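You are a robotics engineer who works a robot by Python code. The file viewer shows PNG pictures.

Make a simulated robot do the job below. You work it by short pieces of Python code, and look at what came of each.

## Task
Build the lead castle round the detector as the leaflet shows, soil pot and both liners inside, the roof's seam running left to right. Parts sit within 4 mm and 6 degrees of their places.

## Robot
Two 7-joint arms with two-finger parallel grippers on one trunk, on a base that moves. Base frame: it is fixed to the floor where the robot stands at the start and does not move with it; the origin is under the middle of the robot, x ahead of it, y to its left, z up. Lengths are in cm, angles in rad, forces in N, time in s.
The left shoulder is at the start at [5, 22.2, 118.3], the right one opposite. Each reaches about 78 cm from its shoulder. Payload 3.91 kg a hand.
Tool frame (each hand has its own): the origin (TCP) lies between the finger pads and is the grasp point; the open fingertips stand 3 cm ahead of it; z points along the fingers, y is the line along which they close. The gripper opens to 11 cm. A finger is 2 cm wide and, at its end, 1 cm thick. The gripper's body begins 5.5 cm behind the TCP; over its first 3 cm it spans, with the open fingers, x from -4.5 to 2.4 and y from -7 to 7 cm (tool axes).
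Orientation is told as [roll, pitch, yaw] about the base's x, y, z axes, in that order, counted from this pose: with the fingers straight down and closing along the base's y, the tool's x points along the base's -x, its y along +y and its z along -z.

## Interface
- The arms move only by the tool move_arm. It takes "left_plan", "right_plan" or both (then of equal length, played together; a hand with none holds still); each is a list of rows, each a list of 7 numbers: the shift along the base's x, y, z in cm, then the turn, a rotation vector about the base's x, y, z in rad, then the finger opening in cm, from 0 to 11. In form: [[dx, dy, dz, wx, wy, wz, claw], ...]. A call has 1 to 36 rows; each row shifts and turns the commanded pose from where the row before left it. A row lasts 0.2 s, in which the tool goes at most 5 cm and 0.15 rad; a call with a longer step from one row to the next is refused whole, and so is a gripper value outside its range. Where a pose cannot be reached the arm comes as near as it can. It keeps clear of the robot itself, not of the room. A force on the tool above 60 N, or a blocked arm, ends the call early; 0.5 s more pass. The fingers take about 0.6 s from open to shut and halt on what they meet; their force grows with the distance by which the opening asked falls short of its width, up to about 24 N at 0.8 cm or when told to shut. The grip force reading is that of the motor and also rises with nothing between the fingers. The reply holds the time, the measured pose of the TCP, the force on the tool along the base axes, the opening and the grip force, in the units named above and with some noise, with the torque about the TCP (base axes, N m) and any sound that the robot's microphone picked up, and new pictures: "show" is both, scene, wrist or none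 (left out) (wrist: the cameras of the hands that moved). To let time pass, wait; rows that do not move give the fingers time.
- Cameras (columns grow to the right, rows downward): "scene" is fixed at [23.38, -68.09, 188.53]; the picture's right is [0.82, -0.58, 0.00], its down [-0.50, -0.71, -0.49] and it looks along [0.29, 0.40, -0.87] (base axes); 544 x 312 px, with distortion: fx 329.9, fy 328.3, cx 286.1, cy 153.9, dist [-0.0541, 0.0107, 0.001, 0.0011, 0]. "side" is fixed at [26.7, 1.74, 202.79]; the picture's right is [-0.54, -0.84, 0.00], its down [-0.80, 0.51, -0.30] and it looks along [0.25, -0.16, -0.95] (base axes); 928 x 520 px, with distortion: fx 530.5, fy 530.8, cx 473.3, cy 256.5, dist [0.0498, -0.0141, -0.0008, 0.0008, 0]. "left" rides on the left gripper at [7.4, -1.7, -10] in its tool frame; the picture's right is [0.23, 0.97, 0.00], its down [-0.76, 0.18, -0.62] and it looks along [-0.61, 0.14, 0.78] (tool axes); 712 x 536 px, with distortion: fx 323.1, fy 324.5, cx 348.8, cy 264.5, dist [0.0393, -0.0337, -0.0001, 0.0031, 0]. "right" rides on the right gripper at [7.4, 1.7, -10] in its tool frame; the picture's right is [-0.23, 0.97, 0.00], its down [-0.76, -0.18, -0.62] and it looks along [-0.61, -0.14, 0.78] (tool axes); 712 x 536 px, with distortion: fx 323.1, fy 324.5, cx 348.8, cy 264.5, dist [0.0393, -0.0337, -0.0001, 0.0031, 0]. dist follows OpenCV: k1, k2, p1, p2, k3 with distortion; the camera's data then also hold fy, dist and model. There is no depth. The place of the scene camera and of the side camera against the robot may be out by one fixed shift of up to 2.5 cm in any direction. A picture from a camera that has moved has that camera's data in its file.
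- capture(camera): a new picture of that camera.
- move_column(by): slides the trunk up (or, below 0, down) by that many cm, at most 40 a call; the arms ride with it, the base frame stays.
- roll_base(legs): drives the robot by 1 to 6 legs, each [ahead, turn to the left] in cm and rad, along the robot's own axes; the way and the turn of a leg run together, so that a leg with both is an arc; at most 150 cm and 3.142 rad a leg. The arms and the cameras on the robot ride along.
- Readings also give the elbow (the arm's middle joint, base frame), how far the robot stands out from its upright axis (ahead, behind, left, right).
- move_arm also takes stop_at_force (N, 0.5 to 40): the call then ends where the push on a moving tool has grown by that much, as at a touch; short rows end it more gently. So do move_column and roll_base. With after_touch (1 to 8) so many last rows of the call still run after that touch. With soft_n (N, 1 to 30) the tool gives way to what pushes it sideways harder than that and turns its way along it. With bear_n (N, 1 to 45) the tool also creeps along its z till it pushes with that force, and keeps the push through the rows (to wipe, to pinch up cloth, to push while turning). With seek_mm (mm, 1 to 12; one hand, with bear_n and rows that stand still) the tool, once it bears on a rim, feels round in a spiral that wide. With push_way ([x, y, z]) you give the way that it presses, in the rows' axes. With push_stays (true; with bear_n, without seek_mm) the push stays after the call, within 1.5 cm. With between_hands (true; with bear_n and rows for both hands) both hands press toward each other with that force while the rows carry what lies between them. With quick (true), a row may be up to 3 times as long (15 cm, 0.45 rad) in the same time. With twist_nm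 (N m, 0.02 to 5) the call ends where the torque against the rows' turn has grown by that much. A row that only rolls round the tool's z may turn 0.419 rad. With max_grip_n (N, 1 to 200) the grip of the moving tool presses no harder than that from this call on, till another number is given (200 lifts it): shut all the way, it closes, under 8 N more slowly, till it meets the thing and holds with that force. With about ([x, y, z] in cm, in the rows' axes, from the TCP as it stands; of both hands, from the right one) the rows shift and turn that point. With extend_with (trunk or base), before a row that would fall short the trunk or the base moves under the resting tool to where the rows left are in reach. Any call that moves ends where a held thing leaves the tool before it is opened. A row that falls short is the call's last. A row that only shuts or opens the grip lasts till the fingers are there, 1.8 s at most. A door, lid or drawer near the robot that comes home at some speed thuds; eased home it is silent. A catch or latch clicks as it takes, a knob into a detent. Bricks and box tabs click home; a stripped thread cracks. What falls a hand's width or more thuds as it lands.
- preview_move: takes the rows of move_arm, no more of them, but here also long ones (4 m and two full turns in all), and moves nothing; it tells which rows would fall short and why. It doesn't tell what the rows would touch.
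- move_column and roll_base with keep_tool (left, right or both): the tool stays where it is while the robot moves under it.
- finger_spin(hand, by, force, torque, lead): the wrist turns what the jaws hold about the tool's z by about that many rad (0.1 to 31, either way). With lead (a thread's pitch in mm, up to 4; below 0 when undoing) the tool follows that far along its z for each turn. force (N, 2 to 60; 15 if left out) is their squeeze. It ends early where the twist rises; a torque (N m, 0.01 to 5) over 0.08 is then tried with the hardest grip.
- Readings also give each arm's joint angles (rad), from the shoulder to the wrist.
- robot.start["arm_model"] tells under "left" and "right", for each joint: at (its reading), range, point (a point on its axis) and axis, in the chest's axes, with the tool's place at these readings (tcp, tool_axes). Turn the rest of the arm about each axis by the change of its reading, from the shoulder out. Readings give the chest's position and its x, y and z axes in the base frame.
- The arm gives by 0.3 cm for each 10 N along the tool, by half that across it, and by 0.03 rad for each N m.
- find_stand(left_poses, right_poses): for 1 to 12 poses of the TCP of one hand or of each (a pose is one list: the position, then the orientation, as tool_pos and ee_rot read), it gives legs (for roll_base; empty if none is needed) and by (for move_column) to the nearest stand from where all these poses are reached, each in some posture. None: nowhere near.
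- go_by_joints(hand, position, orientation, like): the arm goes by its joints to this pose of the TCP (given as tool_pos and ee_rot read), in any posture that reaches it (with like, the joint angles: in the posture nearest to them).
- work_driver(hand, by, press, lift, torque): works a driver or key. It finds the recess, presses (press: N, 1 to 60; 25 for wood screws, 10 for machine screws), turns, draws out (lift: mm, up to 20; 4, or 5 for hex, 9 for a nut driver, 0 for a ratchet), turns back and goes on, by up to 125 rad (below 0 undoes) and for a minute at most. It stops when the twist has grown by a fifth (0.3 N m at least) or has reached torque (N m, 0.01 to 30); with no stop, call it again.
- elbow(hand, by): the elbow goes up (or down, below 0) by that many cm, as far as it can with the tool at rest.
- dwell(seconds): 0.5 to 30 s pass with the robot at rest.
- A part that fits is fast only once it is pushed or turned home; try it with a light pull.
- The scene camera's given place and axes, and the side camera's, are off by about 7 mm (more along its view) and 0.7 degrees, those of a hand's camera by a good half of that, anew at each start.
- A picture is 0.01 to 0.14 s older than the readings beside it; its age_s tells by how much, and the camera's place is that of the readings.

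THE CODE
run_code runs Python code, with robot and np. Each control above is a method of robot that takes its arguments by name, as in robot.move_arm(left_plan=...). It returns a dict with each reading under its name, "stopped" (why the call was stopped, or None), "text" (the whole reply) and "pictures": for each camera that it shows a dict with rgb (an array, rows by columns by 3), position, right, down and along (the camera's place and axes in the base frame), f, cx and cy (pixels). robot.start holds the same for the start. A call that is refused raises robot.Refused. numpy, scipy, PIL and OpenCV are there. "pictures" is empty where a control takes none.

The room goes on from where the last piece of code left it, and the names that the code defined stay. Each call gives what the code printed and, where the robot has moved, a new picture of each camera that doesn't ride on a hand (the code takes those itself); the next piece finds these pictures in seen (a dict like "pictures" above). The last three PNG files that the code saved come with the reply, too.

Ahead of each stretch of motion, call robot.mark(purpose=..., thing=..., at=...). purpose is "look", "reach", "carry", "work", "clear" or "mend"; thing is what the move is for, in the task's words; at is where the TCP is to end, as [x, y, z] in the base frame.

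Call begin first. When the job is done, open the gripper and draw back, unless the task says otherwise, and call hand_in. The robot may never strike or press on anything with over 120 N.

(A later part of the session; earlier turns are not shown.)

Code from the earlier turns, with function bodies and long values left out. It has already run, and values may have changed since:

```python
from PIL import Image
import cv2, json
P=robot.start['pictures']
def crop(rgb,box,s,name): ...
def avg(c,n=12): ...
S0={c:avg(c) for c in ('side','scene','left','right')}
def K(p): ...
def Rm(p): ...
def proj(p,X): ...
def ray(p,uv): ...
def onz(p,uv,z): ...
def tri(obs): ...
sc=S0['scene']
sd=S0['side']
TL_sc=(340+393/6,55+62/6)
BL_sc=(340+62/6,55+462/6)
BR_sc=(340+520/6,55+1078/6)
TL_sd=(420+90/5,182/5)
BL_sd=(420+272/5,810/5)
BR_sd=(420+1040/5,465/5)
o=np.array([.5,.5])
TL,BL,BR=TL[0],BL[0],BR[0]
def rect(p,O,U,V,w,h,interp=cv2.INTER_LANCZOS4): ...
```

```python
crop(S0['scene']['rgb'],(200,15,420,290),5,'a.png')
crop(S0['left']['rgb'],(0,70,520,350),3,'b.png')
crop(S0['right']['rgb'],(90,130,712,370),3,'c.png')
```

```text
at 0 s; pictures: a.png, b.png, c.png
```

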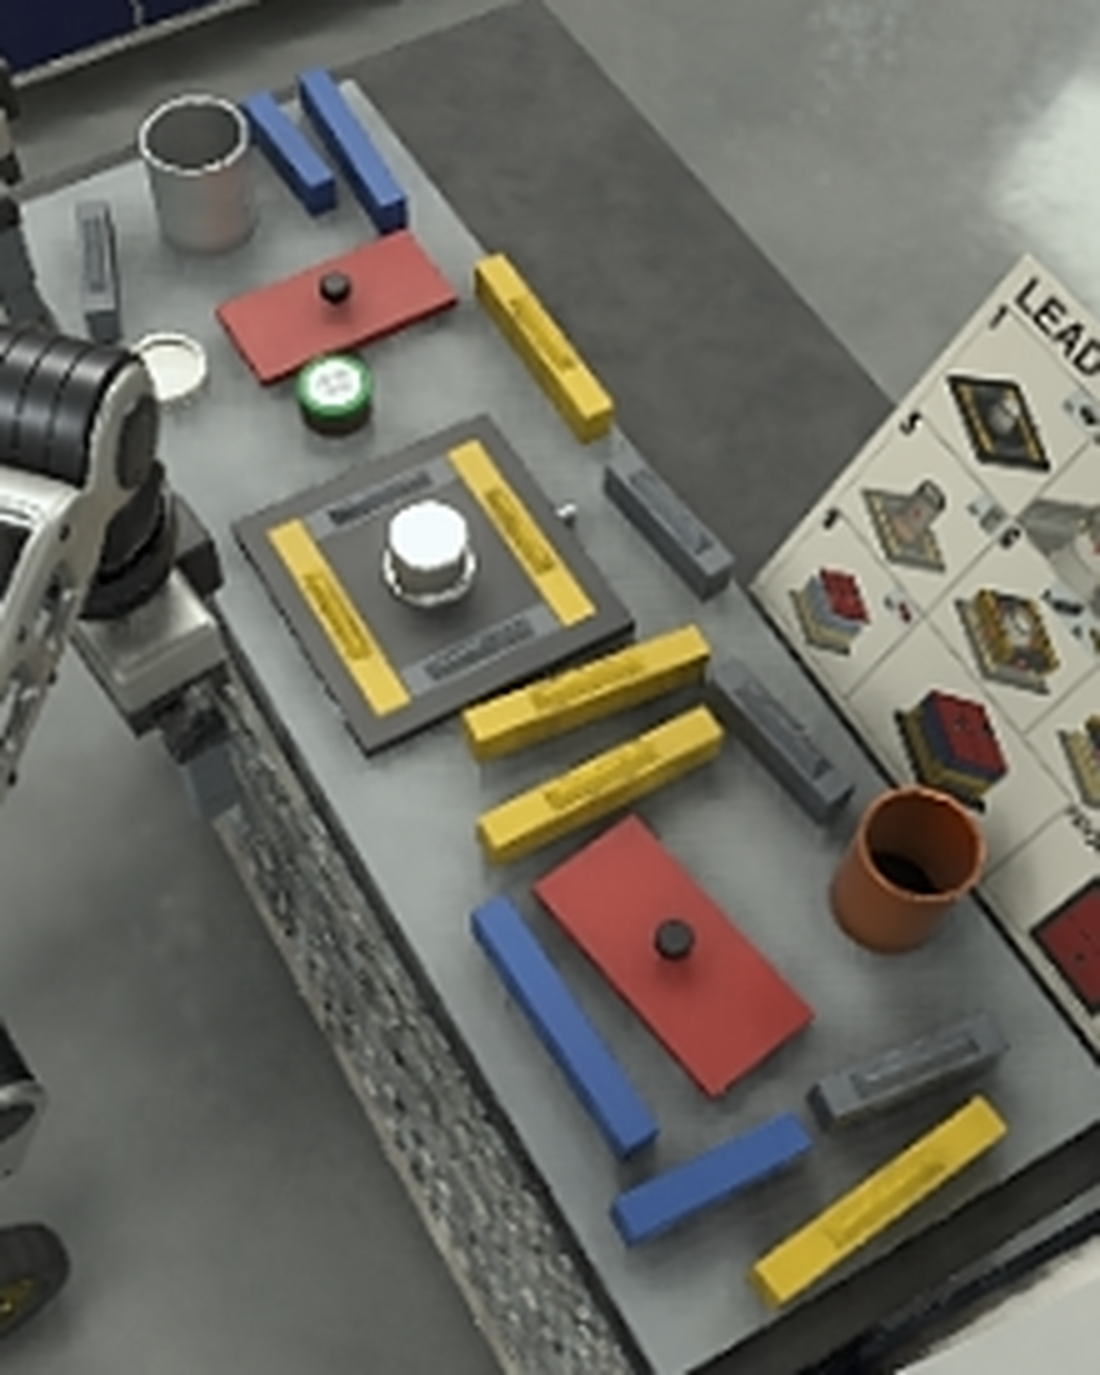

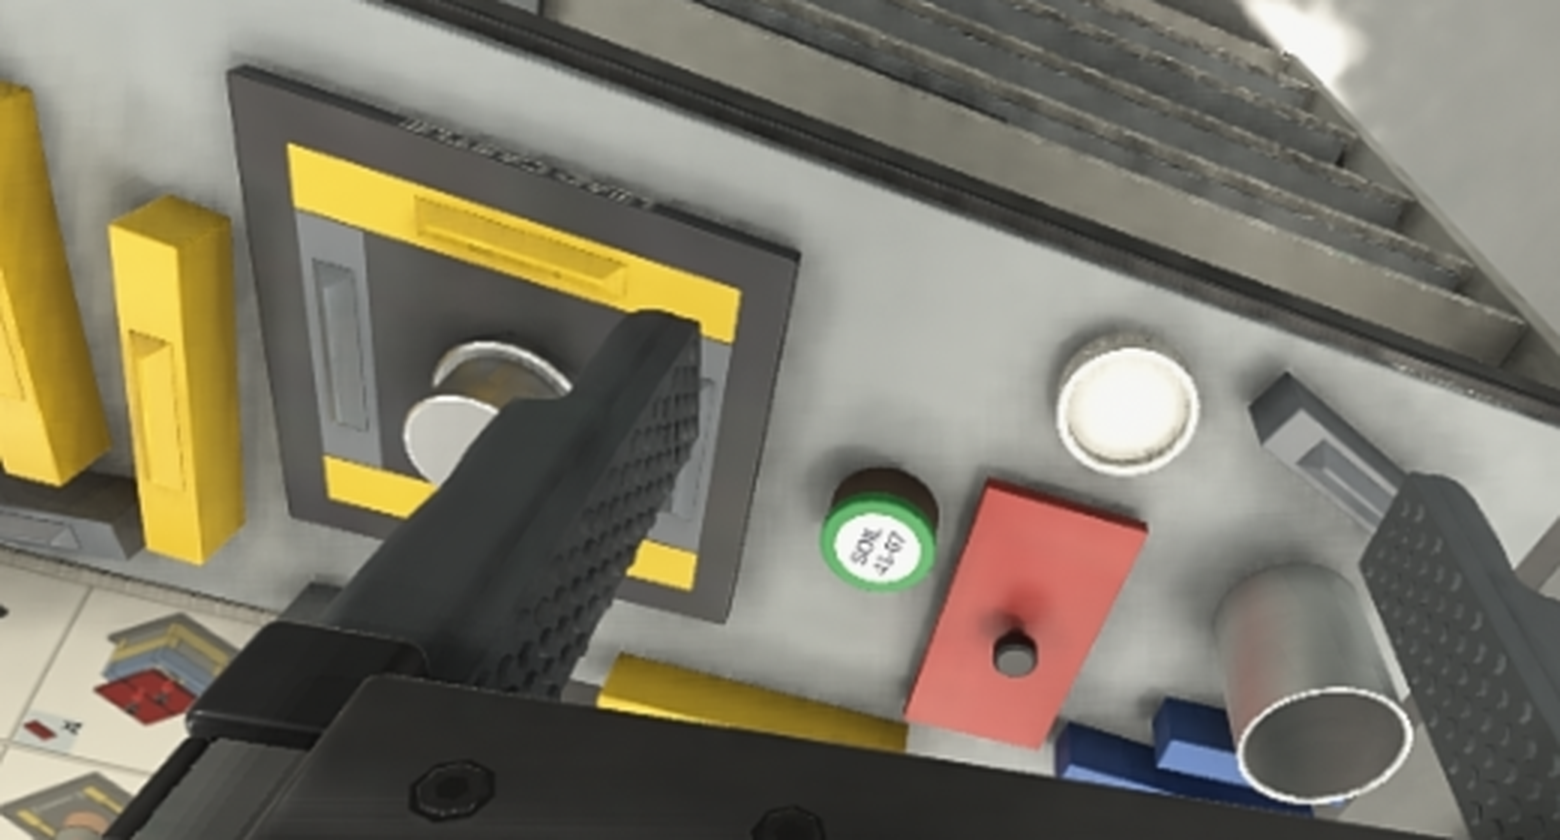

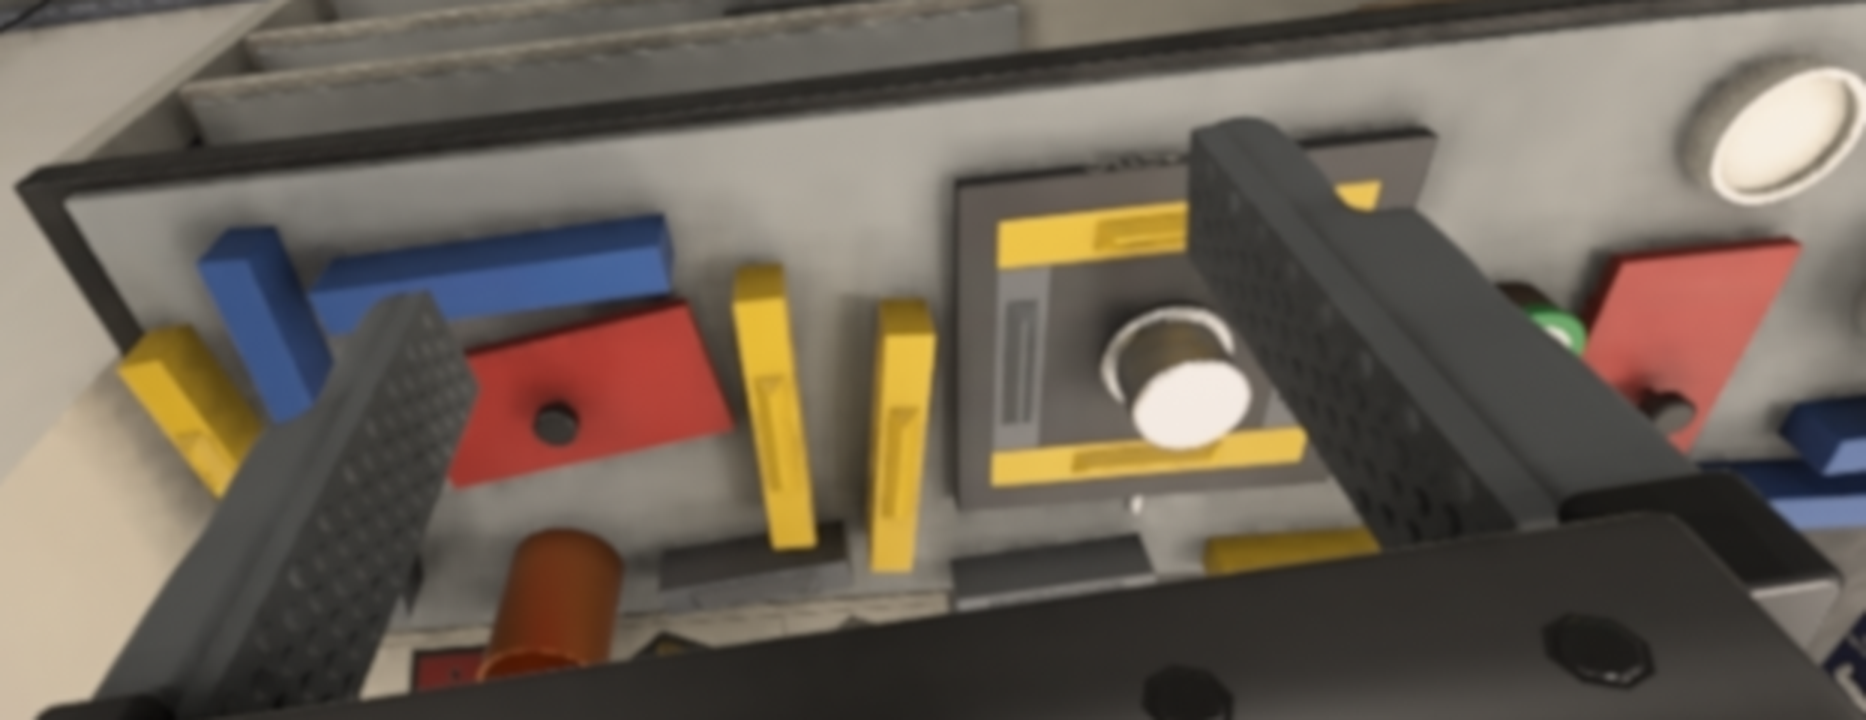

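```python
from scipy.optimize import least_squares
from scipy.spatial.transform import Rotation as Rot
np.set_printoptions(precision=2,suppress=True,linewidth=170)
def cv_(x0,y0,s): return lambda X,Y:(x0+X/s-.5,y0+Y/s-.5)
fs=cv_(200,80,3); fc=cv_(200,15,5); fl=cv_(0,70,3); fr=cv_(90,130,3)
obs={
'pBL':dict(side=fs(617,451),scene=fc(482,413),left=fl(724,622)),
'pBR':dict(side=fs(866,337),scene=fc(634,622),left=fl(290,516),right=fr(958,506)),
'pFR':dict(side=fs(995,576),left=fl(227,74),right=fr(957,184)),
'pFL':dict(side=fs(738,699),scene=fc(231,524),left=fl(798,261),right=fr(1436,137)),
'yBLo':dict(side=fs(651,462),scene=fc(474,438),left=fl(692,590)),
'yBRo':dict(side=fs(858,368),scene=fc(597,613),left=fl(329,498),right=fr(991,487)),
'yBRi':dict(side=fs(870,396),scene=fc(566,628),left=fl(323,455),right=fr(993,454)),
'yBLi':dict(side=fs(663,490),scene=fc(448,451),left=fl(696,551)),
'yFLi':dict(side=fs(734,631),scene=fc(297,519),left=fl(735,343)),
'yFRi':dict(side=fs(945,533),scene=fc(413,702),left=fl(294,207),right=fr(998,269)),
'yFRo':dict(side=fs(959,562),scene=fc(380,717),left=fl(287,143),right=fr(999,221)),
'yFLo':dict(side=fs(748,662),scene=fc(267,532),left=fl(741,291),right=fr(1382,181)),
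'r1BL':dict(side=fs(357,521),scene=fc(405,229),left=fl(1037,748)),
'r1BR':dict(side=fs(461,471),scene=fc(458,296),left=fl(905,718)),
'r1FR':dict(side=fs(554,669),scene=fc(263,381),left=fl(986,486),right=fr(1616,262)),
'r1FL':dict(side=fs(448,721),scene=fc(216,308),left=fl(1147,529),right=fr(1801,244)),
'k1':dict(side=fs(447,584),scene=fc(335,285),left=fl(1015,659),right=fr(1673,413)),
'r2FL':dict(side=fs(1129,438),scene=fc(533,887),right=fr(688,305)),
'r2BL':dict(side=fs(1061,355),scene=fc(635,812),right=fr(734,429)),
'r2BR':dict(side=fs(1236,240),scene=fc(814,1015),right=fr(452,487)),
'r2FR':dict(side=fs(1304,320),scene=fc(714,1094)),
'k2':dict(side=fs(1187,326),scene=fc(675,938),right=fr(556,426)),
'pot':dict(side=fs(581,590),scene=fc(333,381),left=fl(879,547)),
'det':dict(side=fs(804,491),scene=fc(428,533),right=fr(1191,403)),
'dish':dict(left=fl(1128,410),right=fr(1788,135),scene=fc(167,364)),
'tin':dict(side=fs(253,715),scene=fc(195,134),left=fl(1325,745)),
'cu':dict(side=fs(1149,114),scene=fc(921,842)),
'Y2FL':dict(side=fs(972,478),scene=fc(462,712),left=fl(176,246),right=fr(935,334)),
'Y2FR':dict(side=fs(1003,467),scene=fc(476,741),left=fl(108,223),right=fr(879,336)),
'Y2BL':dict(side=fs(888,279),scene=fc(694,624),left=fl(202,564),right=fr(911,571)),
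'Y2BR':dict(side=fs(918,270),scene=fc(709,652),left=fl(146,548),right=fr(871,571)),
'Y3BL':dict(side=fs(970,283),scene=fc(706,705),right=fr(816,546)),
'Y3BR':dict(side=fs(998,270),scene=fc(724,733),right=fr(772,549)),
'Y3FR':dict(side=fs(1108,459),scene=fc(494,852),right=fr(734,304)),
}
cams=['side','scene','left','right']
def adj(p,d):
    q=dict(p); R=Rot.from_rotvec(d[3:6]).as_matrix()
    q['position']=p['position']+d[:3]
    M=Rm(p); U,_,Vt=np.linalg.svd(M); M=U@Vt
    for k,v in zip(('right','down','along'),M): q[k]=R@v
    return q
names=list(obs)
X0=np.array([tri([(S0[c],np.array(uv)) for c,uv in obs[n].items()])[0] for n in names])
def res(v):
    C={c:adj(S0[c],v[6*i:6*i+6]) for i,c in enumerate(cams)}; X=v[24:].reshape(-1,3); r=[]
    for j,n in enumerate(names):
        for c,uv in obs[n].items(): r+=list((proj(C[c],X[j])[0]-uv)/0.4)
    for i,c in enumerate(cams):
        r+=list(v[6*i:6*i+3]/(1.6 if i<2 else .25))+list(v[6*i+3:6*i+6]/(0.008 if i<2 else 0.005))
    zs=[X[j,2] for j,n in enumerate(names) if n[0] in 'py' and n!='pot']; r+=list((zs-np.mean(zs))/0.03)
    zs=[X[j,2] for j,n in enumerate(names) if n[0]=='r']; r+=list((zs-np.mean(zs))/0.03)
    zs=[X[j,2] for j,n in enumerate(names) if n[0]=='Y']; r+=list((zs-np.mean(zs))/0.03)
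    return np.array(r)
s=least_squares(res,np.r_[np.zeros(24),X0.ravel()],loss='soft_l1')
print(s.cost,len(s.fun))
for i,c in enumerate(cams): print(c,s.x[6*i:6*i+3],np.degrees(s.x[6*i+3:6*i+6]))
C={c:adj(S0[c],s.x[6*i:6*i+6]) for i,c in enumerate(cams)}
XP=dict(zip(names,s.x[24:].reshape(-1,3)))
for n in names: print(n,XP[n],{c:np.round(proj(C[c],XP[n])[0]-uv,1).tolist() for c,uv in obs[n].items()})
```

```text
70.7357583798803 279
side [-0.25  2.16 -0.6 ] [ 0.02 -0.14 -0.1 ]
scene [-0.52  1.24 -0.07] [-0.59  0.92  0.29]
left [-0.19  0.09  0.46] [ 0.21 -0.19 -0.1 ]
right [ 0.24 -0.16 -0.35] [ 0.07  0.28 -0.08]
pBL [69.64 -5.63 91.11] {'side': [0.1, 0.6], 'scene': [0.3, -0.1], 'left': [-0.1, 0.2]}
pBR [ 67.39 -26.36  91.11] {'side': [0.4, 0.2], 'scene': [-0.0, -0.1], 'left': [0.0, -0.1], 'right': [0.1, 1.4]}
pFR [ 46.71 -23.97  91.11] {'side': [0.3, -0.8], 'left': [0.1, -1.1], 'right': [0.5, 1.2]}
pFL [49.12 -3.27 91.11] {'side': [-0.7, -0.3], 'scene': [0.1, -0.2], 'left': [-1.3, 0.0], 'right': [0.2, -0.6]}
yBLo [67.69 -7.29 91.12] {'side': [-0.4, 0.0], 'scene': [0.3, 0.2], 'left': [-0.0, -0.1]}
yBRo [ 65.82 -24.29  91.12] {'side': [-0.8, -0.2], 'scene': [0.1, -0.2], 'left': [-0.2, -0.1], 'right': [-0.0, -0.4]}
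yBRi [ 63.32 -23.98  91.12] {'side': [0.1, -0.3], 'scene': [-0.0, -0.3], 'left': [0.2, 0.0], 'right': [-0.3, -0.3]}
yBLi [65.23 -7.08 91.11] {'side': [0.6, 0.0], 'scene': [-0.3, 0.4], 'left': [0.1, 0.7]}
yFLi [53.3  -5.57 91.11] {'side': [-0.5, 0.6], 'scene': [0.2, -0.4], 'left': [-0.4, -0.1]}
yFRi [ 51.41 -22.62  91.12] {'side': [-0.4, -0.6], 'scene': [-0.1, -0.4], 'left': [0.1, -0.2], 'right': [-0.3, -0.1]}
yFRo [ 48.9  -22.31  91.12] {'side': [0.3, -0.3], 'scene': [-0.3, -0.2], 'left': [0.2, -0.2], 'right': [-0.0, 0.3]}
yFLo [50.87 -5.33 91.12] {'side': [-0.2, 0.2], 'scene': [0.1, -0.3], 'left': [0.1, -0.1], 'right': [-0.3, 0.1]}
r1BL [75.43 12.97 91.16] {'side': [0.2, -0.6], 'scene': [0.1, 0.1], 'left': [0.6, -0.1]}
r1BR [74.68  4.81 91.15] {'side': [-0.1, -0.2], 'scene': [-0.2, 0.1], 'left': [-0.0, -0.1]}
r1FR [57.95  6.39 91.14] {'side': [0.4, -0.3], 'scene': [0.2, 0.0], 'left': [-0.1, -0.2], 'right': [1.5, 0.2]}
r1FL [58.72 14.66 91.16] {'side': [-0.2, 0.2], 'scene': [-0.1, 0.2], 'left': [-0.2, 0.4], 'right': [-0.1, -0.4]}
k1 [66.65  9.76 93.35] {'side': [0.2, 0.5], 'scene': [-0.2, -0.4], 'left': [0.3, -0.1], 'right': [-0.3, 1.1]}
r2FL [ 49.94 -38.05  91.15] {'side': [-0.6, 0.6], 'scene': [-0.1, -0.1], 'right': [-0.8, 0.2]}
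r2BL [ 58.29 -37.77  91.15] {'side': [-0.6, 0.0], 'scene': [-0.3, 0.3], 'right': [-0.2, 0.1]}
r2BR [ 58.77 -54.8   91.15] {'side': [0.2, -0.1], 'scene': [-0.1, 0.4], 'right': [0.3, 0.0]}
r2FR [ 50.63 -54.98  91.15] {'side': [-0.2, -0.3], 'scene': [-0.4, 0.3]}
k2 [ 54.47 -46.4   93.02] {'side': [-0.0, 0.1], 'scene': [0.0, 0.1], 'right': [0.0, 0.1]}
pot [61.34  1.94 93.  ] {'side': [0.2, -0.1], 'scene': [-0.1, 0.3], 'left': [0.2, 0.1]}
det [ 58.2  -14.83  95.63] {'side': [-0.1, 0.3], 'scene': [-0.1, 0.5], 'right': [-0.0, 0.3]}
dish [52.5  11.9  91.26] {'left': [0.0, 0.2], 'right': [-0.0, -0.0], 'scene': [-0.5, 0.5]}
tin [63.72 24.35 98.87] {'side': [-0.1, 0.1], 'scene': [-0.2, 0.2], 'left': [-0.2, 0.1]}
cu [ 68.13 -51.42  99.11] {'side': [0.0, 0.1], 'scene': [0.1, -0.1]}
Y2FL [ 53.06 -26.15  93.17] {'side': [0.5, 0.5], 'scene': [0.2, -0.2], 'left': [0.1, 0.3], 'right': [-0.2, -0.2]}
Y2FR [ 52.64 -28.56  93.16] {'side': [0.4, 0.0], 'scene': [0.7, 0.1], 'left': [-0.1, 0.1], 'right': [1.7, -0.1]}
Y2BL [ 69.67 -29.73  93.16] {'side': [0.2, 0.6], 'scene': [0.1, 0.0], 'left': [-0.1, 0.5], 'right': [0.1, -0.1]}
Y2BR [ 69.14 -32.07  93.17] {'side': [0.1, 0.3], 'scene': [0.4, 0.1], 'left': [0.0, 0.1], 'right': [-0.0, -0.0]}
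Y3BL [ 66.27 -34.84  93.16] {'side': [-0.0, -0.4], 'scene': [-0.4, -0.2], 'right': [-0.1, -0.2]}
Y3BR [ 65.95 -37.3   93.16] {'side': [0.4, -0.4], 'scene': [0.1, 0.1], 'right': [0.5, -0.2]}
Y3FR [ 49.1  -35.25  93.17] {'side': [-0.1, -0.1], 'scene': [0.5, -0.9], 'right': [-0.1, -0.5]}
at 0 s; pictures: none, as the robot has not moved
```

```python
pk={
'B1':('side',[fs(95,597),fs(326,507),fs(338,533),fs(108,624)]),
'B2':('side',[fs(126,662),fs(285,585),fs(299,610),fs(140,690)]),
'G1':('scene',[fc(76,204),fc(107,201),fc(119,308),fc(84,313)]),
'Y1':('side',[fs(425,415),fs(638,324),fs(650,350),fs(437,443)]),
'G2':('side',[fs(690,315),fs(823,240),fs(838,263),fs(705,340)]),
'G3':('side',[fs(922,252),fs(1055,179),fs(1069,203),fs(936,276)]),
'Y2':('side',[fs(972,478),fs(1003,467),fs(918,270),fs(888,279)]),
'Y3':('side',[fs(970,283),fs(998,270),fs(1108,459),fs(1078,472)]),
'G4':('side',[fs(1239,114),fs(1268,101),fs(1333,229),fs(1302,241)]),
'Y4':('side',[fs(1311,127),fs(1334,113),fs(1476,281),fs(1451,298)]),
'B3':('side',[fs(1149,456),fs(1345,355),fs(1360,380),fs(1166,480)]),
'B4':('scene',[fc(611,1200),fc(793,1113),fc(812,1146),fc(629,1236)]),
}
def rectfit(Q):
    c=Q.mean(0); e1=(Q[1]-Q[0]+Q[2]-Q[3])/2; e2=(Q[2]-Q[1]+Q[3]-Q[0])/2
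    if np.linalg.norm(e1)<np.linalg.norm(e2): e1,e2=e2,e1
    a=np.arctan2(e1[1],e1[0]); a=(a+np.pi/2)%np.pi-np.pi/2
    return c,a,np.linalg.norm(e1),np.linalg.norm(e2)
M={}
for n,(c,uv) in pk.items():
    cc,a,L,W=rectfit(onz(C[c],uv,93.16)); print(n,cc,round(np.degrees(a),1),round(L,2),round(W,2))
    M[n+'.x'],M[n+'.y'],M[n+'.a']=cc[0],cc[1],a
for n,k in (('R1','r1'),('R2','r2')):
    cc,a,L,W=rectfit(np.array([XP[k+t] for t in ('BL','BR','FR','FL')])); print(n,cc,np.degrees(a),L,W)
    M[n+'.x'],M[n+'.y'],M[n+'.a']=cc[0],cc[1],a
print(rectfit(np.array([XP[t] for t in ('pBL','pBR','pFR','pFL')])),rectfit(np.array([XP[t] for t in ('yBLo','yBRo','yFRo','yFLo')])))
# bottom corner of Y2
print(tri([(C['left'],np.array(fl(231,218))),(C['right'],np.array(fr(926,301))),(C['side'],np.array(fs(975,491)))]))
# bench corners
for nm,uv in dict(matBL=fs(86,577),matFL=fs(243,999),matBR=fs(1288,43),benchBL=fs(-24,370),benchFR=fs(1545,378),benchFL=fs(211,1023)).items(): print(nm,onz(C['side'],uv,90.1))
print(onz(C['left'],[(1108/2,435/2)],90),onz(C['right'],[(192/2,383/2)],90))
```

```text
B1 [76.83 22.65 93.16] 80.7 16.81 2.25
B2 [72.3  25.26 93.16] 85.7 11.78 2.25
G1 [53.3  23.17 93.16] 64.7 11.55 2.57
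Y1 [76.76 -3.39 93.16] 82.9 17.01 2.37
G2 [ 74.16 -21.48  93.16] 89.5 11.79 2.3
G3 [ 68.97 -39.08  93.16] 88.0 12.02 2.27
Y2 [ 61.23 -29.12  93.16] -12.4 16.95 2.41
Y3 [ 57.65 -35.01  93.16] -6.6 16.91 2.42
G4 [ 60.88 -60.4   93.16] -13.0 11.74 2.6
Y4 [ 54.23 -65.4   93.16] -0.6 17.14 2.33
B3 [ 45.86 -46.18  93.16] 85.2 16.74 2.17
B4 [ 47.2  -58.71  93.16] -10.4 11.88 2.16
R1 [66.69  9.71 91.15] -5.598031972843266 16.80285283531047 8.248218411094363
R2 [ 54.41 -46.4   91.15] -88.01461370952727 16.989853206418502 8.24239163902429
(array([ 58.21, -14.81,  91.11]), np.float64(1.458642076479728), np.float64(20.84803082092714), np.float64(20.732044168280357)) (array([ 58.32, -14.8 ,  91.12]), np.float64(1.4582519301511283), np.float64(17.10387284472366), np.float64(16.98930064810027))
(array([ 53.11, -26.32,  89.94]), [array([-1.9,  0.1]), array([-0.9, -0.5]), array([-1.2,  0.4])])
matBL [[82.55 31.57 90.1 ]]
matFL [[49.89 35.19 90.1 ]]
matBR [[ 70.96 -69.47  90.1 ]]
benchBL [[101.83  31.51  90.1 ]]
benchFR [[ 37.2  -67.61  90.1 ]]
benchFL [[49.66 37.64 90.1 ]]
[[49.25 37.32 90.  ]] [[ 37.08 -67.2   90.  ]]
at 0 s; pictures: none, as the robot has not moved
```

```python
from scipy.ndimage import map_coordinates, gaussian_filter
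M.update({'z0':90.1,'W':2.4,'H':3.05,'LL':16.95,'LS':11.85,'P.x':58.27,'P.y':-14.8,'P.a':np.radians(-6.45),'P.S':20.9,'P.z':91.11,'P.L':17.0,'P.W':2.45,
 'R.L':16.9,'R.W':8.3,'R.T':1.0,'K.r':1.0,'K.h':2.1,
 'D.r':2.5,'D.z':95.6,'D.r2':3.0,'D.z2':91.6,
 'dish.x':52.5,'dish.y':11.9,'dish.r':2.9,'dish.h':1.5,'pot.x':61.34,'pot.y':1.94,'pot.r':2.5,'pot.h':3.0,
 'tin.x':63.72,'tin.y':24.35,'tin.r':4.0,'tin.h':8.8,'cu.x':68.13,'cu.y':-51.42,'cu.r':3.5,'cu.h':8.9})
def circfit(p,uv,z):
    Q=onz(p,uv,z)[:,:2]; A=np.c_[2*Q,np.ones(len(Q))]; s=np.linalg.lstsq(A,(Q**2).sum(1),rcond=None)[0]; return s[:2],np.sqrt(s[2]+s[0]**2+s[1]**2)
print('tin',circfit(C['side'],[fs(189,717),fs(317,713),fs(255,652),fs(250,779)],98.9))
print('cu',circfit(C['side'],[fs(1101,116),fs(1198,114),fs(1150,72),fs(1147,156)],99.1))
print('det',circfit(C['side'],[fs(767,491),fs(841,491),fs(804,455),fs(804,527)],95.6))
print('det base',circfit(C['side'],[fs(758,508),fs(848,505),fs(804,551)],91.5))
print('pot',circfit(C['left'],[fl(822,547),fl(937,547),fl(879,592),fl(879,503)],93.0))
print('dish',circfit(C['left'],[fl(1057,410),fl(1199,410),fl(1128,476),fl(1128,345)],91.4))
print('knob',circfit(C['left'],[fl(993,659),fl(1037,659),fl(1015,678)],93.3))
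```

```text
tin (array([63.73, 24.29]), np.float64(4.1687599167869305))
cu (array([ 68.17, -51.46]), np.float64(3.5427081334474577))
det (array([ 58.27, -14.91]), np.float64(2.6594618016065388))
det base (array([ 58.41, -14.86]), np.float64(3.3041972704161267))
pot (array([61.44,  1.97]), np.float64(2.709780649868377))
dish (array([52.59, 11.9 ]), np.float64(3.24829969293775))
knob (array([66.92,  9.78]), np.float64(1.168014194466159))
at 0 s; pictures: none, as the robot has not moved
```

```python
src=r'''
import numpy as np, cv2
from PIL import Image, ImageDraw
from scipy.optimize import least_squares
from scipy.ndimage import map_coordinates, gaussian_filter
def R2(a): return np.array([[np.cos(a),-np.sin(a),0],[np.sin(a),np.cos(a),0],[0,0,1.]])
LONG={'B1','B3','Y1','Y2','Y3','Y4'}
def base_of(n): return n.split('@')[0]
def prims(n,M):
    """list of primitives: ('box',centre(bottom),a,L,W,H,edges?) or ('cyl',centre(bottom),r,h,flags)"""
    b=base_of(n)
    if b=='P':
        c=np.array([M['P.x'],M['P.y'],M['z0']]); a=M['P.a']; R=R2(a); top=np.array([M['P.x'],M['P.y'],M['P.z']])
        o=(M['P.L']-M['P.W'])/2
        return [('box',c,a,M['P.S'],M['P.S'],M['P.z']-M['z0']),
                ('flat',top+R@[o,0,0.01],a,M['P.W'],M['P.L']),('flat',top+R@[-o,0,0.01],a,M['P.W'],M['P.L'])]
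    if b=='D':
        return [('cyl',np.array([M['P.x'],M['P.y'],M['P.z']]),M['D.r'],M['D.z']-M['P.z'],'t')]
    z=M.get(n+'.z',M['z0']); c=np.array([M[n+'.x'],M[n+'.y'],z])
    if b in('dish','pot','tin','cu'): return [('cyl',c,M[b+'.r'],M[b+'.h'],'ts' if b in('tin','cu') else 't')]
    if b[0]=='R': return [('box',c,M[n+'.a'],M['R.L'],M['R.W'],M['R.T']),('cyl',c+[0,0,M['R.T']],M['K.r'],M['K.h'],'t')]
    return [('box',c,M[n+'.a'],M['LL'] if b in LONG else M['LS'],M['W'],M['H'])]
def samples(n,M,cam):
    """points, tangents, valid flags"""
    Pp=[];T=[];V=[]
    def seg(A,B,k,ok):
        t=(np.arange(k)+.5)/k; t=.5+(t-.5)*(0.9 if k>4 else 0.7)
        Pp.append(A+t[:,None]*(B-A)); T.append(np.tile((B-A)/np.linalg.norm(B-A),(k,1))); V.append(np.full(k,ok))
    for q in prims(n,M):
        if q[0] in('box','flat'):
            c,a,L,W=q[1:5]; H=q[5] if q[0]=='box' else 0; R=R2(a)
            cs=[c+R@[sx*L/2,sy*W/2,0] for sx,sy in((1,1),(-1,1),(-1,-1),(1,-1))]
            ns=[R@v for v in([0,1,0],[-1,0,0],[0,-1,0],[1,0,0])]; up=np.array([0,0,H])
            ks=[14 if (W<5 and q[0]=='box') or W>5 and q[0]=='box' else 3, 3 if (W<5) else 12]
            if q[0]=='flat': ks=[3,14]
            for i in range(4):
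                A,B=cs[i],cs[(i+1)%4]; k=ks[i%2]
                vd=cam-(A+B)/2; f=ns[i]@vd/np.linalg.norm(vd)
                seg(A+up,B+up,k,not(0<f<0.25 and H>0) and not (0<f and 0<H<1.5 and f*H/np.linalg.norm(vd)<0.012))
                if H>0: seg(A,B,k,f>0.25 and f*H/np.linalg.norm(vd)>0.012 and base_of(n)[0] in 'YBR')
                if H>2:
                    f2=ns[i-1]@(cam-A)/np.linalg.norm(vd); f1=ns[i]@(cam-A)/np.linalg.norm(vd)
                    seg(A,A+up,3,(f1*f2<0) and max(f1,f2)>0.2 and np.linalg.norm(vd[:2])/np.linalg.norm(vd)>0.4)
        else:
            c,r,h,fl=q[1:]; k=32 if r>2 else 12; t=np.arange(k)*2*np.pi/k
            e=np.c_[np.cos(t),np.sin(t),0*t]; Pp.append(c+r*e+[0,0,h]); T.append(np.c_[-np.sin(t),np.cos(t),0*t]); V.append(np.ones(k,bool))
            if 's' in fl:
                d=(cam-c)[:2]; D=np.linalg.norm(d); a0=np.arctan2(d[1],d[0]); b=np.arccos(min(r/D,1))
                for s in(1,-1):
                    A=c+r*np.array([np.cos(a0+s*b),np.sin(a0+s*b),0]); seg(A,A+[0,0,h],8,D>3*r)
    return np.vstack(Pp),np.vstack(T),np.concatenate(V)
def occluded(X,cam,allp,grow=0.0):
    d=cam-X; D=np.linalg.norm(d,axis=1); d=d/D[:,None]; O=X+d*0.25; occ=np.zeros(len(X),bool)
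    for q in allp:
        if q[0]=='box':
            c,a,L,W,H=q[1:]; R=R2(a); o=(O-c-[0,0,H/2])@R; dd=d@R; h=np.array([L/2,W/2,H/2])-0.02+grow
            with np.errstate(all='ignore'): t1=(-h-o)/dd; t2=(h-o)/dd
            lo=np.minimum(t1,t2).max(1); hi=np.maximum(t1,t2).min(1); occ|=(hi>np.maximum(lo,0))
        elif q[0]=='cyl':
            c,r,h=q[1:4]; o=O-c; A=(d[:,:2]**2).sum(1)+1e-12; B=(o[:,:2]*d[:,:2]).sum(1); Cc=(o[:,:2]**2).sum(1)-(r-.02+grow)**2
            ds=B*B-A*Cc; s=np.sqrt(np.maximum(ds,0)); lo=np.maximum((-B-s)/A,(0-o[:,2])/d[:,2]); hi=np.minimum((-B+s)/A,(h-.02+grow-o[:,2])/d[:,2])
            occ|=(ds>0)&(hi>np.maximum(lo,0))
    return occ
'''
open('fit.py','w').write(src); exec(src)
CK=['tx','ty','tz','rx','ry','rz']
def camof(v,M):
    p=v['p']; c=v['cam']; d=np.array([M[c+'.'+k] for k in CK])
    if c in('side','scene'): return adj(p,d)
    R=Rm(p); e=np.array([M.get(v['id']+'.'+k,0) for k in CK])
    return adj(p,np.r_[d[:3]@R+e[:3],d[3:]@R+e[3:]])
for i,c in enumerate(cams):
    d=s.x[6*i:6*i+6].copy()
    if i>=2: R=Rm(S0[c]); d=np.r_[R@d[:3],R@d[3:]]
    for k,x in zip(CK,d): M[c+'.'+k]=x
M.update({'tin.r':4.17,'cu.r':3.55,'D.r':2.66,'pot.r':2.7,'dish.r':3.25,'dish.h':1.3,'K.r':1.15,'pot.x':61.42,'dish.x':52.59})
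def polymask(shape,polys):
    m=np.zeros(shape[:2],np.uint8)
    for q in polys: cv2.fillPoly(m,[np.array(q,np.int32)],1)
    return m>0
GL_open=[[(0,536),(0,420),(55,385),(30,350),(58,300),(80,275),(108,268),(165,200),(190,198),(207,171),(236,172),(238,222),(190,303),(491,350),(450,258),(468,224),(492,228),(512,266),(526,270),(556,322),(570,354),(592,358),(645,440),(712,536)]]
GR_open=[[(0,536),(45,470),(80,400),(98,363),(118,358),(160,285),(178,268),(205,228),(238,224),(254,258),(214,362),(548,312),(482,215),(482,168),(516,165),(546,198),(566,198),(652,282),(675,285),(712,320),(712,536)]]
ALL=['P','D','dish','pot','tin','cu','R1','R2']+list(pk)
views=[dict(id='v_side',cam='side',p=S0['side'],objs=[n for n in ALL if n!='dish'],mask=polymask((520,928),[[(280,440),(352,345),(358,322),(398,296),(440,305),(462,325),(470,400),(330,520)],[(585,290),(600,250),(625,228),(648,222),(652,198),(715,195),(928,280),(700,330)]])),
 dict(id='v_scene',cam='scene',p=S0['scene'],objs=ALL,mask=polymask((312,544),[[(150,0),(205,25),(213,80),(233,84),(235,112),(247,130),(250,180),(150,312)]])),
 dict(id='v_l0',cam='left',p=S0['left'],objs=ALL,mask=polymask((536,712),GL_open)),
 dict(id='v_r0',cam='right',p=S0['right'],objs=ALL,mask=polymask((536,712),GR_open))]
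def measure(v,M,rng=2.0,thr=5):
    p=camof(v,M); img=v.get('img')
    if img is None:
        img=v['img']=gaussian_filter(v['p'].get('f32',v['p']['rgb'].astype(np.float32)),(0.5,0.5,0))
    out={}; H,W=img.shape[:2]
    for n in v['objs']:
        if n in v.get('skip',()): continue
        X,T,ok=samples(n,M,p['position'])
        ok=ok&((X-p['position'])@p['along']>0.5*np.linalg.norm(X-p['position'],axis=1))
        if not ok.any(): continue
        others=[q for m in v['objs'] if m!=n and not(m=='P' and X[:,2].min()>M['P.z']-.1) for q in prims(m,M)]
        if n=='P': ok&=~occluded(X,p['position'],others,0.1)
        else: ok&=~occluded(X,p['position'],others+prims(n,M),0)
        uv=proj(p,X); t=proj(p,X+T*.05)-uv; t/=np.linalg.norm(t,axis=1)[:,None]+1e-12; nn=np.c_[-t[:,1],t[:,0]]
        ok&=(uv[:,0]>4)&(uv[:,0]<W-5)&(uv[:,1]>4)&(uv[:,1]<H-5)
        ii=np.clip(uv.round().astype(int),0,[W-1,H-1]); ok&=~v['mask'][ii[:,1],ii[:,0]]
        idx=np.where(ok)[0]
        if not len(idx): continue
        ss=np.arange(-rng-1,rng+1.01,.25); prof=0
        for w in(-1,0,1):
            G=uv[idx,None]+ss[None,:,None]*nn[idx,None]+w*t[idx,None]*.8
            prof=prof+np.stack([map_coordinates(img[...,ch],[G[...,1],G[...,0]],order=1) for ch in range(3)],-1)/3
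        dd=prof[:,4:]-prof[:,:-4]; s2=ss[2:-2]
        lum=dd.mean(-1); g=np.sqrt(lum**2+2*((dd-lum[...,None])**2).mean(-1)*2)
        j=(g*np.exp(-.5*(s2/(1.5*rng))**2)).argmax(1); j=np.clip(j,1,len(s2)-2); r=np.arange(len(idx))
        for _ in range(3):
            j=np.clip(j+(g[r,j+1]>g[r,j])-1*((g[r,j-1]>g[r,j])&(g[r,j+1]<=g[r,j])),1,len(s2)-2)
        a,b,c=g[r,j-1],g[r,j],g[r,j+1]; good=(b>=a)&(b>=c)&(b>thr)
        off=s2[j]+.25*np.clip(.5*(a-c)/(a-2*b+c-1e-9),-1,1)
        if good.any(): out[n]=(idx[good],(uv[idx]+off[:,None]*nn[idx])[good],nn[idx][good])
    v['meas']=out
def prior(k,M0):
    o,_,t=k.rpartition('.')
    if o in('side','scene'): return 0,(1.6 if t[0]=='t' else .008)
    if o in('left','right'): return 0,(.25 if t[0]=='t' else .005)
    if o.startswith('v_'): return 0,(.04 if t[0]=='t' else .0012)
    return M0[k],(.2 if t=='a' else 1.0)
def vres(v,M,only=None):
    p=camof(v,M); r=[]
    for n,(idx,tg,nn) in v['meas'].items():
        X=samples(n,M,p['position'])[0][idx]; r.append(((proj(p,X)-tg)*nn).sum(1)/v.get('sig',0.6))
    return np.concatenate(r) if r else np.zeros(0)
def solve(views,M,keys,iters=3,rngs=(2,1.5,1.2),extra=None,verbose=True):
    M0=dict(M)
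    for k in keys: M.setdefault(k,0.); M0.setdefault(k,0.)
    for rng in rngs:
        for v in views: measure(v,M,rng*v.get('rs',1))
        for it in range(2):
            Hs=np.zeros((len(keys),)*2); g=np.zeros(len(keys)); rms=[]
            for v in views:
                p=camof(v,M); rr=[]
                for n,(idx,tg,nn) in v['meas'].items():
                    X=samples(n,M,p['position'])[0][idx]; f=lambda p,X:((proj(p,X)-tg)*nn).sum(1)/v.get('sig',.6)
                    r=f(p,X); rr.append(r*v.get('sig',.6)); J=np.zeros((len(r),len(keys)))
                    class Tr(dict):
                        def __getitem__(s,k): used.add(k); return dict.__getitem__(s,k)
                        def get(s,k,d=None): used.add(k); return dict.get(s,k,d)
                    used=set(); prims(n,Tr(M))
                    for j,k in enumerate(keys):
                        if k in used:
                            M[k]+=1e-4; J[:,j]=(f(p,samples(n,M,p['position'])[0][idx])-r)/1e-4; M[k]-=1e-4
                        elif k.rpartition('.')[0] in(v['cam'],v['id']):
                            ck=(k,it,rng)
                            if v.setdefault('cc',{}).get('tag')!=(it,rng,id(Hs)): v['cc']={'tag':(it,rng,id(Hs))}
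                            if k not in v['cc']: M[k]+=1e-5; v['cc'][k]=camof(v,M); M[k]-=1e-5
                            J[:,j]=(f(v['cc'][k],X)-r)/1e-5
                    w=1/(1+(r/1.0)**2)*0.4; Hs+=J.T@(J*w[:,None]); g+=J.T@(r*w)
                v['cc']={}
                rms.append((v['id'],sum(map(len,rr)),round(float(np.median(np.abs(np.concatenate(rr)))),2) if rr else None))
            for j,k in enumerate(keys):
                m,sg=prior(k,M0); Hs[j,j]+=1/sg**2; g[j]+=(M[k]-m)/sg**2
            if extra:
                r=extra(M); J=np.zeros((len(r),len(keys)))
                for j,k in enumerate(keys): M[k]+=1e-5; J[:,j]=(extra(M)-r)/1e-5; M[k]-=1e-5
                Hs+=J.T@J; g+=J.T@r
            dx=-np.linalg.solve(Hs,g)
            for k,d in zip(keys,dx): M[k]+=d
    if verbose: print(rms)
    return dict(zip(keys,np.sqrt(np.diag(np.linalg.inv(Hs)))))
def overlay(v,M,box,sc,name):
    p=camof(v,M); im=Image.fromarray(v['p']['rgb']).crop(box); im=im.resize((int(im.width*sc),int(im.height*sc)),Image.BICUBIC); d=ImageDraw.Draw(im)
    for n in v['objs']:
        X,T,ok=samples(n,M,p['position']); fr_=(X-p['position'])@p['along']>0.4*np.linalg.norm(X-p['position'],axis=1)
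        uv=(proj(p,X)+.5-box[:2])*sc; used=set(v.get('meas',{}).get(n,[[]])[0])
        for i,(a,b) in enumerate(uv):
            if ok[i] and fr_[i]: d.ellipse([a-1.5,b-1.5,a+1.5,b+1.5],fill=(255,0,255) if i in used else (0,255,255))
    im.save(name)
def show(M,sg,keys): print('; '.join(f"{k} {np.degrees(M[k]) if k.endswith('.a') or k[-2:] in('rx','ry','rz') else M[k]:.2f}±{np.degrees(sg[k]) if k.endswith('.a') or k[-2:] in('rx','ry','rz') else sg[k]:.2f}" for k in keys))
keys=list(M)
sg=solve(views,M,keys); show(M,sg,keys)
overlay(views[0],M,(220,100,700,390),3.5,'a.png'); overlay(views[2],M,(0,70,520,350),3,'b.png'); overlay(views[3],M,(90,130,712,370),3,'c.png')
```

```text
[('v_side', 696, 0.09), ('v_scene', 680, 0.11), ('v_l0', 420, 0.15), ('v_r0', 414, 0.16)]
B1.x 76.92±0.24; B1.y 22.61±0.25; B1.a 79.55±0.41; B2.x 72.53±0.23; B2.y 25.30±0.25; B2.a 85.49±0.56; G1.x 53.34±0.19; G1.y 23.34±0.23; G1.a 64.15±0.76; Y1.x 76.78±0.22; Y1.y -3.37±0.18; Y1.a 82.35±0.41; G2.x 74.23±0.21; G2.y -21.54±0.18; G2.a 89.07±0.63; G3.x 69.21±0.20; G3.y -39.11±0.20; G3.a 90.59±0.56; Y2.x 61.18±0.18; Y2.y -29.10±0.16; Y2.a -12.31±0.24; Y3.x 57.69±0.18; Y3.y -35.05±0.17; Y3.a -6.81±0.28; G4.x 60.98±0.22; G4.y -60.53±0.26; G4.a -14.40±0.66; Y4.x 54.31±0.21; Y4.y -65.22±0.27; Y4.a -1.12±0.41; B3.x 45.93±0.17; B3.y -46.34±0.21; B3.a 85.51±0.32; B4.x 47.35±0.19; B4.y -58.61±0.25; B4.a -9.74±0.56; R1.x 66.91±0.20; R1.y 9.69±0.20; R1.a -5.90±0.38; R2.x 54.46±0.19; R2.y -46.33±0.21; R2.a -87.79±0.48; z0 90.04±0.26; W 2.42±0.02; H 3.33±0.03; LL 16.92±0.08; LS 11.71±0.07; P.x 58.38±0.16; P.y -14.82±0.15; P.a -6.61±0.19; P.S 20.93±0.11; P.z 91.31±0.25; P.L 17.04±0.08; P.W 2.54±0.03; R.L 16.94±0.10; R.W 8.41±0.11; R.T 1.28±0.07; K.r 1.24±0.03; K.h 2.01±0.08; D.r 2.67±0.02; D.z 95.80±0.23; D.r2 3.00±1.00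; D.z2 91.60±1.00; dish.x 52.66±0.18; dish.y 11.83±0.19; dish.r 3.19±0.02; dish.h 1.55±0.11; pot.x 61.51±0.19; pot.y 1.80±0.17; pot.r 2.72±0.03; pot.h 3.05±0.10; tin.x 63.99±0.22; tin.y 24.32±0.24; tin.r 3.99±0.03; tin.h 9.14±0.12; cu.x 68.12±0.22; cu.y -51.32±0.23; cu.r 3.37±0.03; cu.h 9.22±0.10; side.tx -0.06±0.42; side.ty 1.61±0.34; side.tz -0.50±0.40; side.rx 0.26±0.15; side.ry -0.11±0.21; side.rz -0.07±0.15; scene.tx -0.77±0.43; scene.ty 1.14±0.36; scene.tz -0.61±0.44; scene.rx -0.40±0.15; scene.ry 0.63±0.23; scene.rz 0.26±0.16; left.tx 0.08±0.17; left.ty 0.08±0.17; left.tz -0.49±0.17; left.rx -0.46±0.12; left.ry 0.02±0.13; left.rz 0.12±0.13; right.tx -0.05±0.17; right.ty -0.13±0.17; right.tz 0.44±0.17; right.rx 0.02±0.12; right.ry -0.06±0.11; right.rz 0.10±0.12
at 0 s; pictures: a.png, b.png, c.png
```

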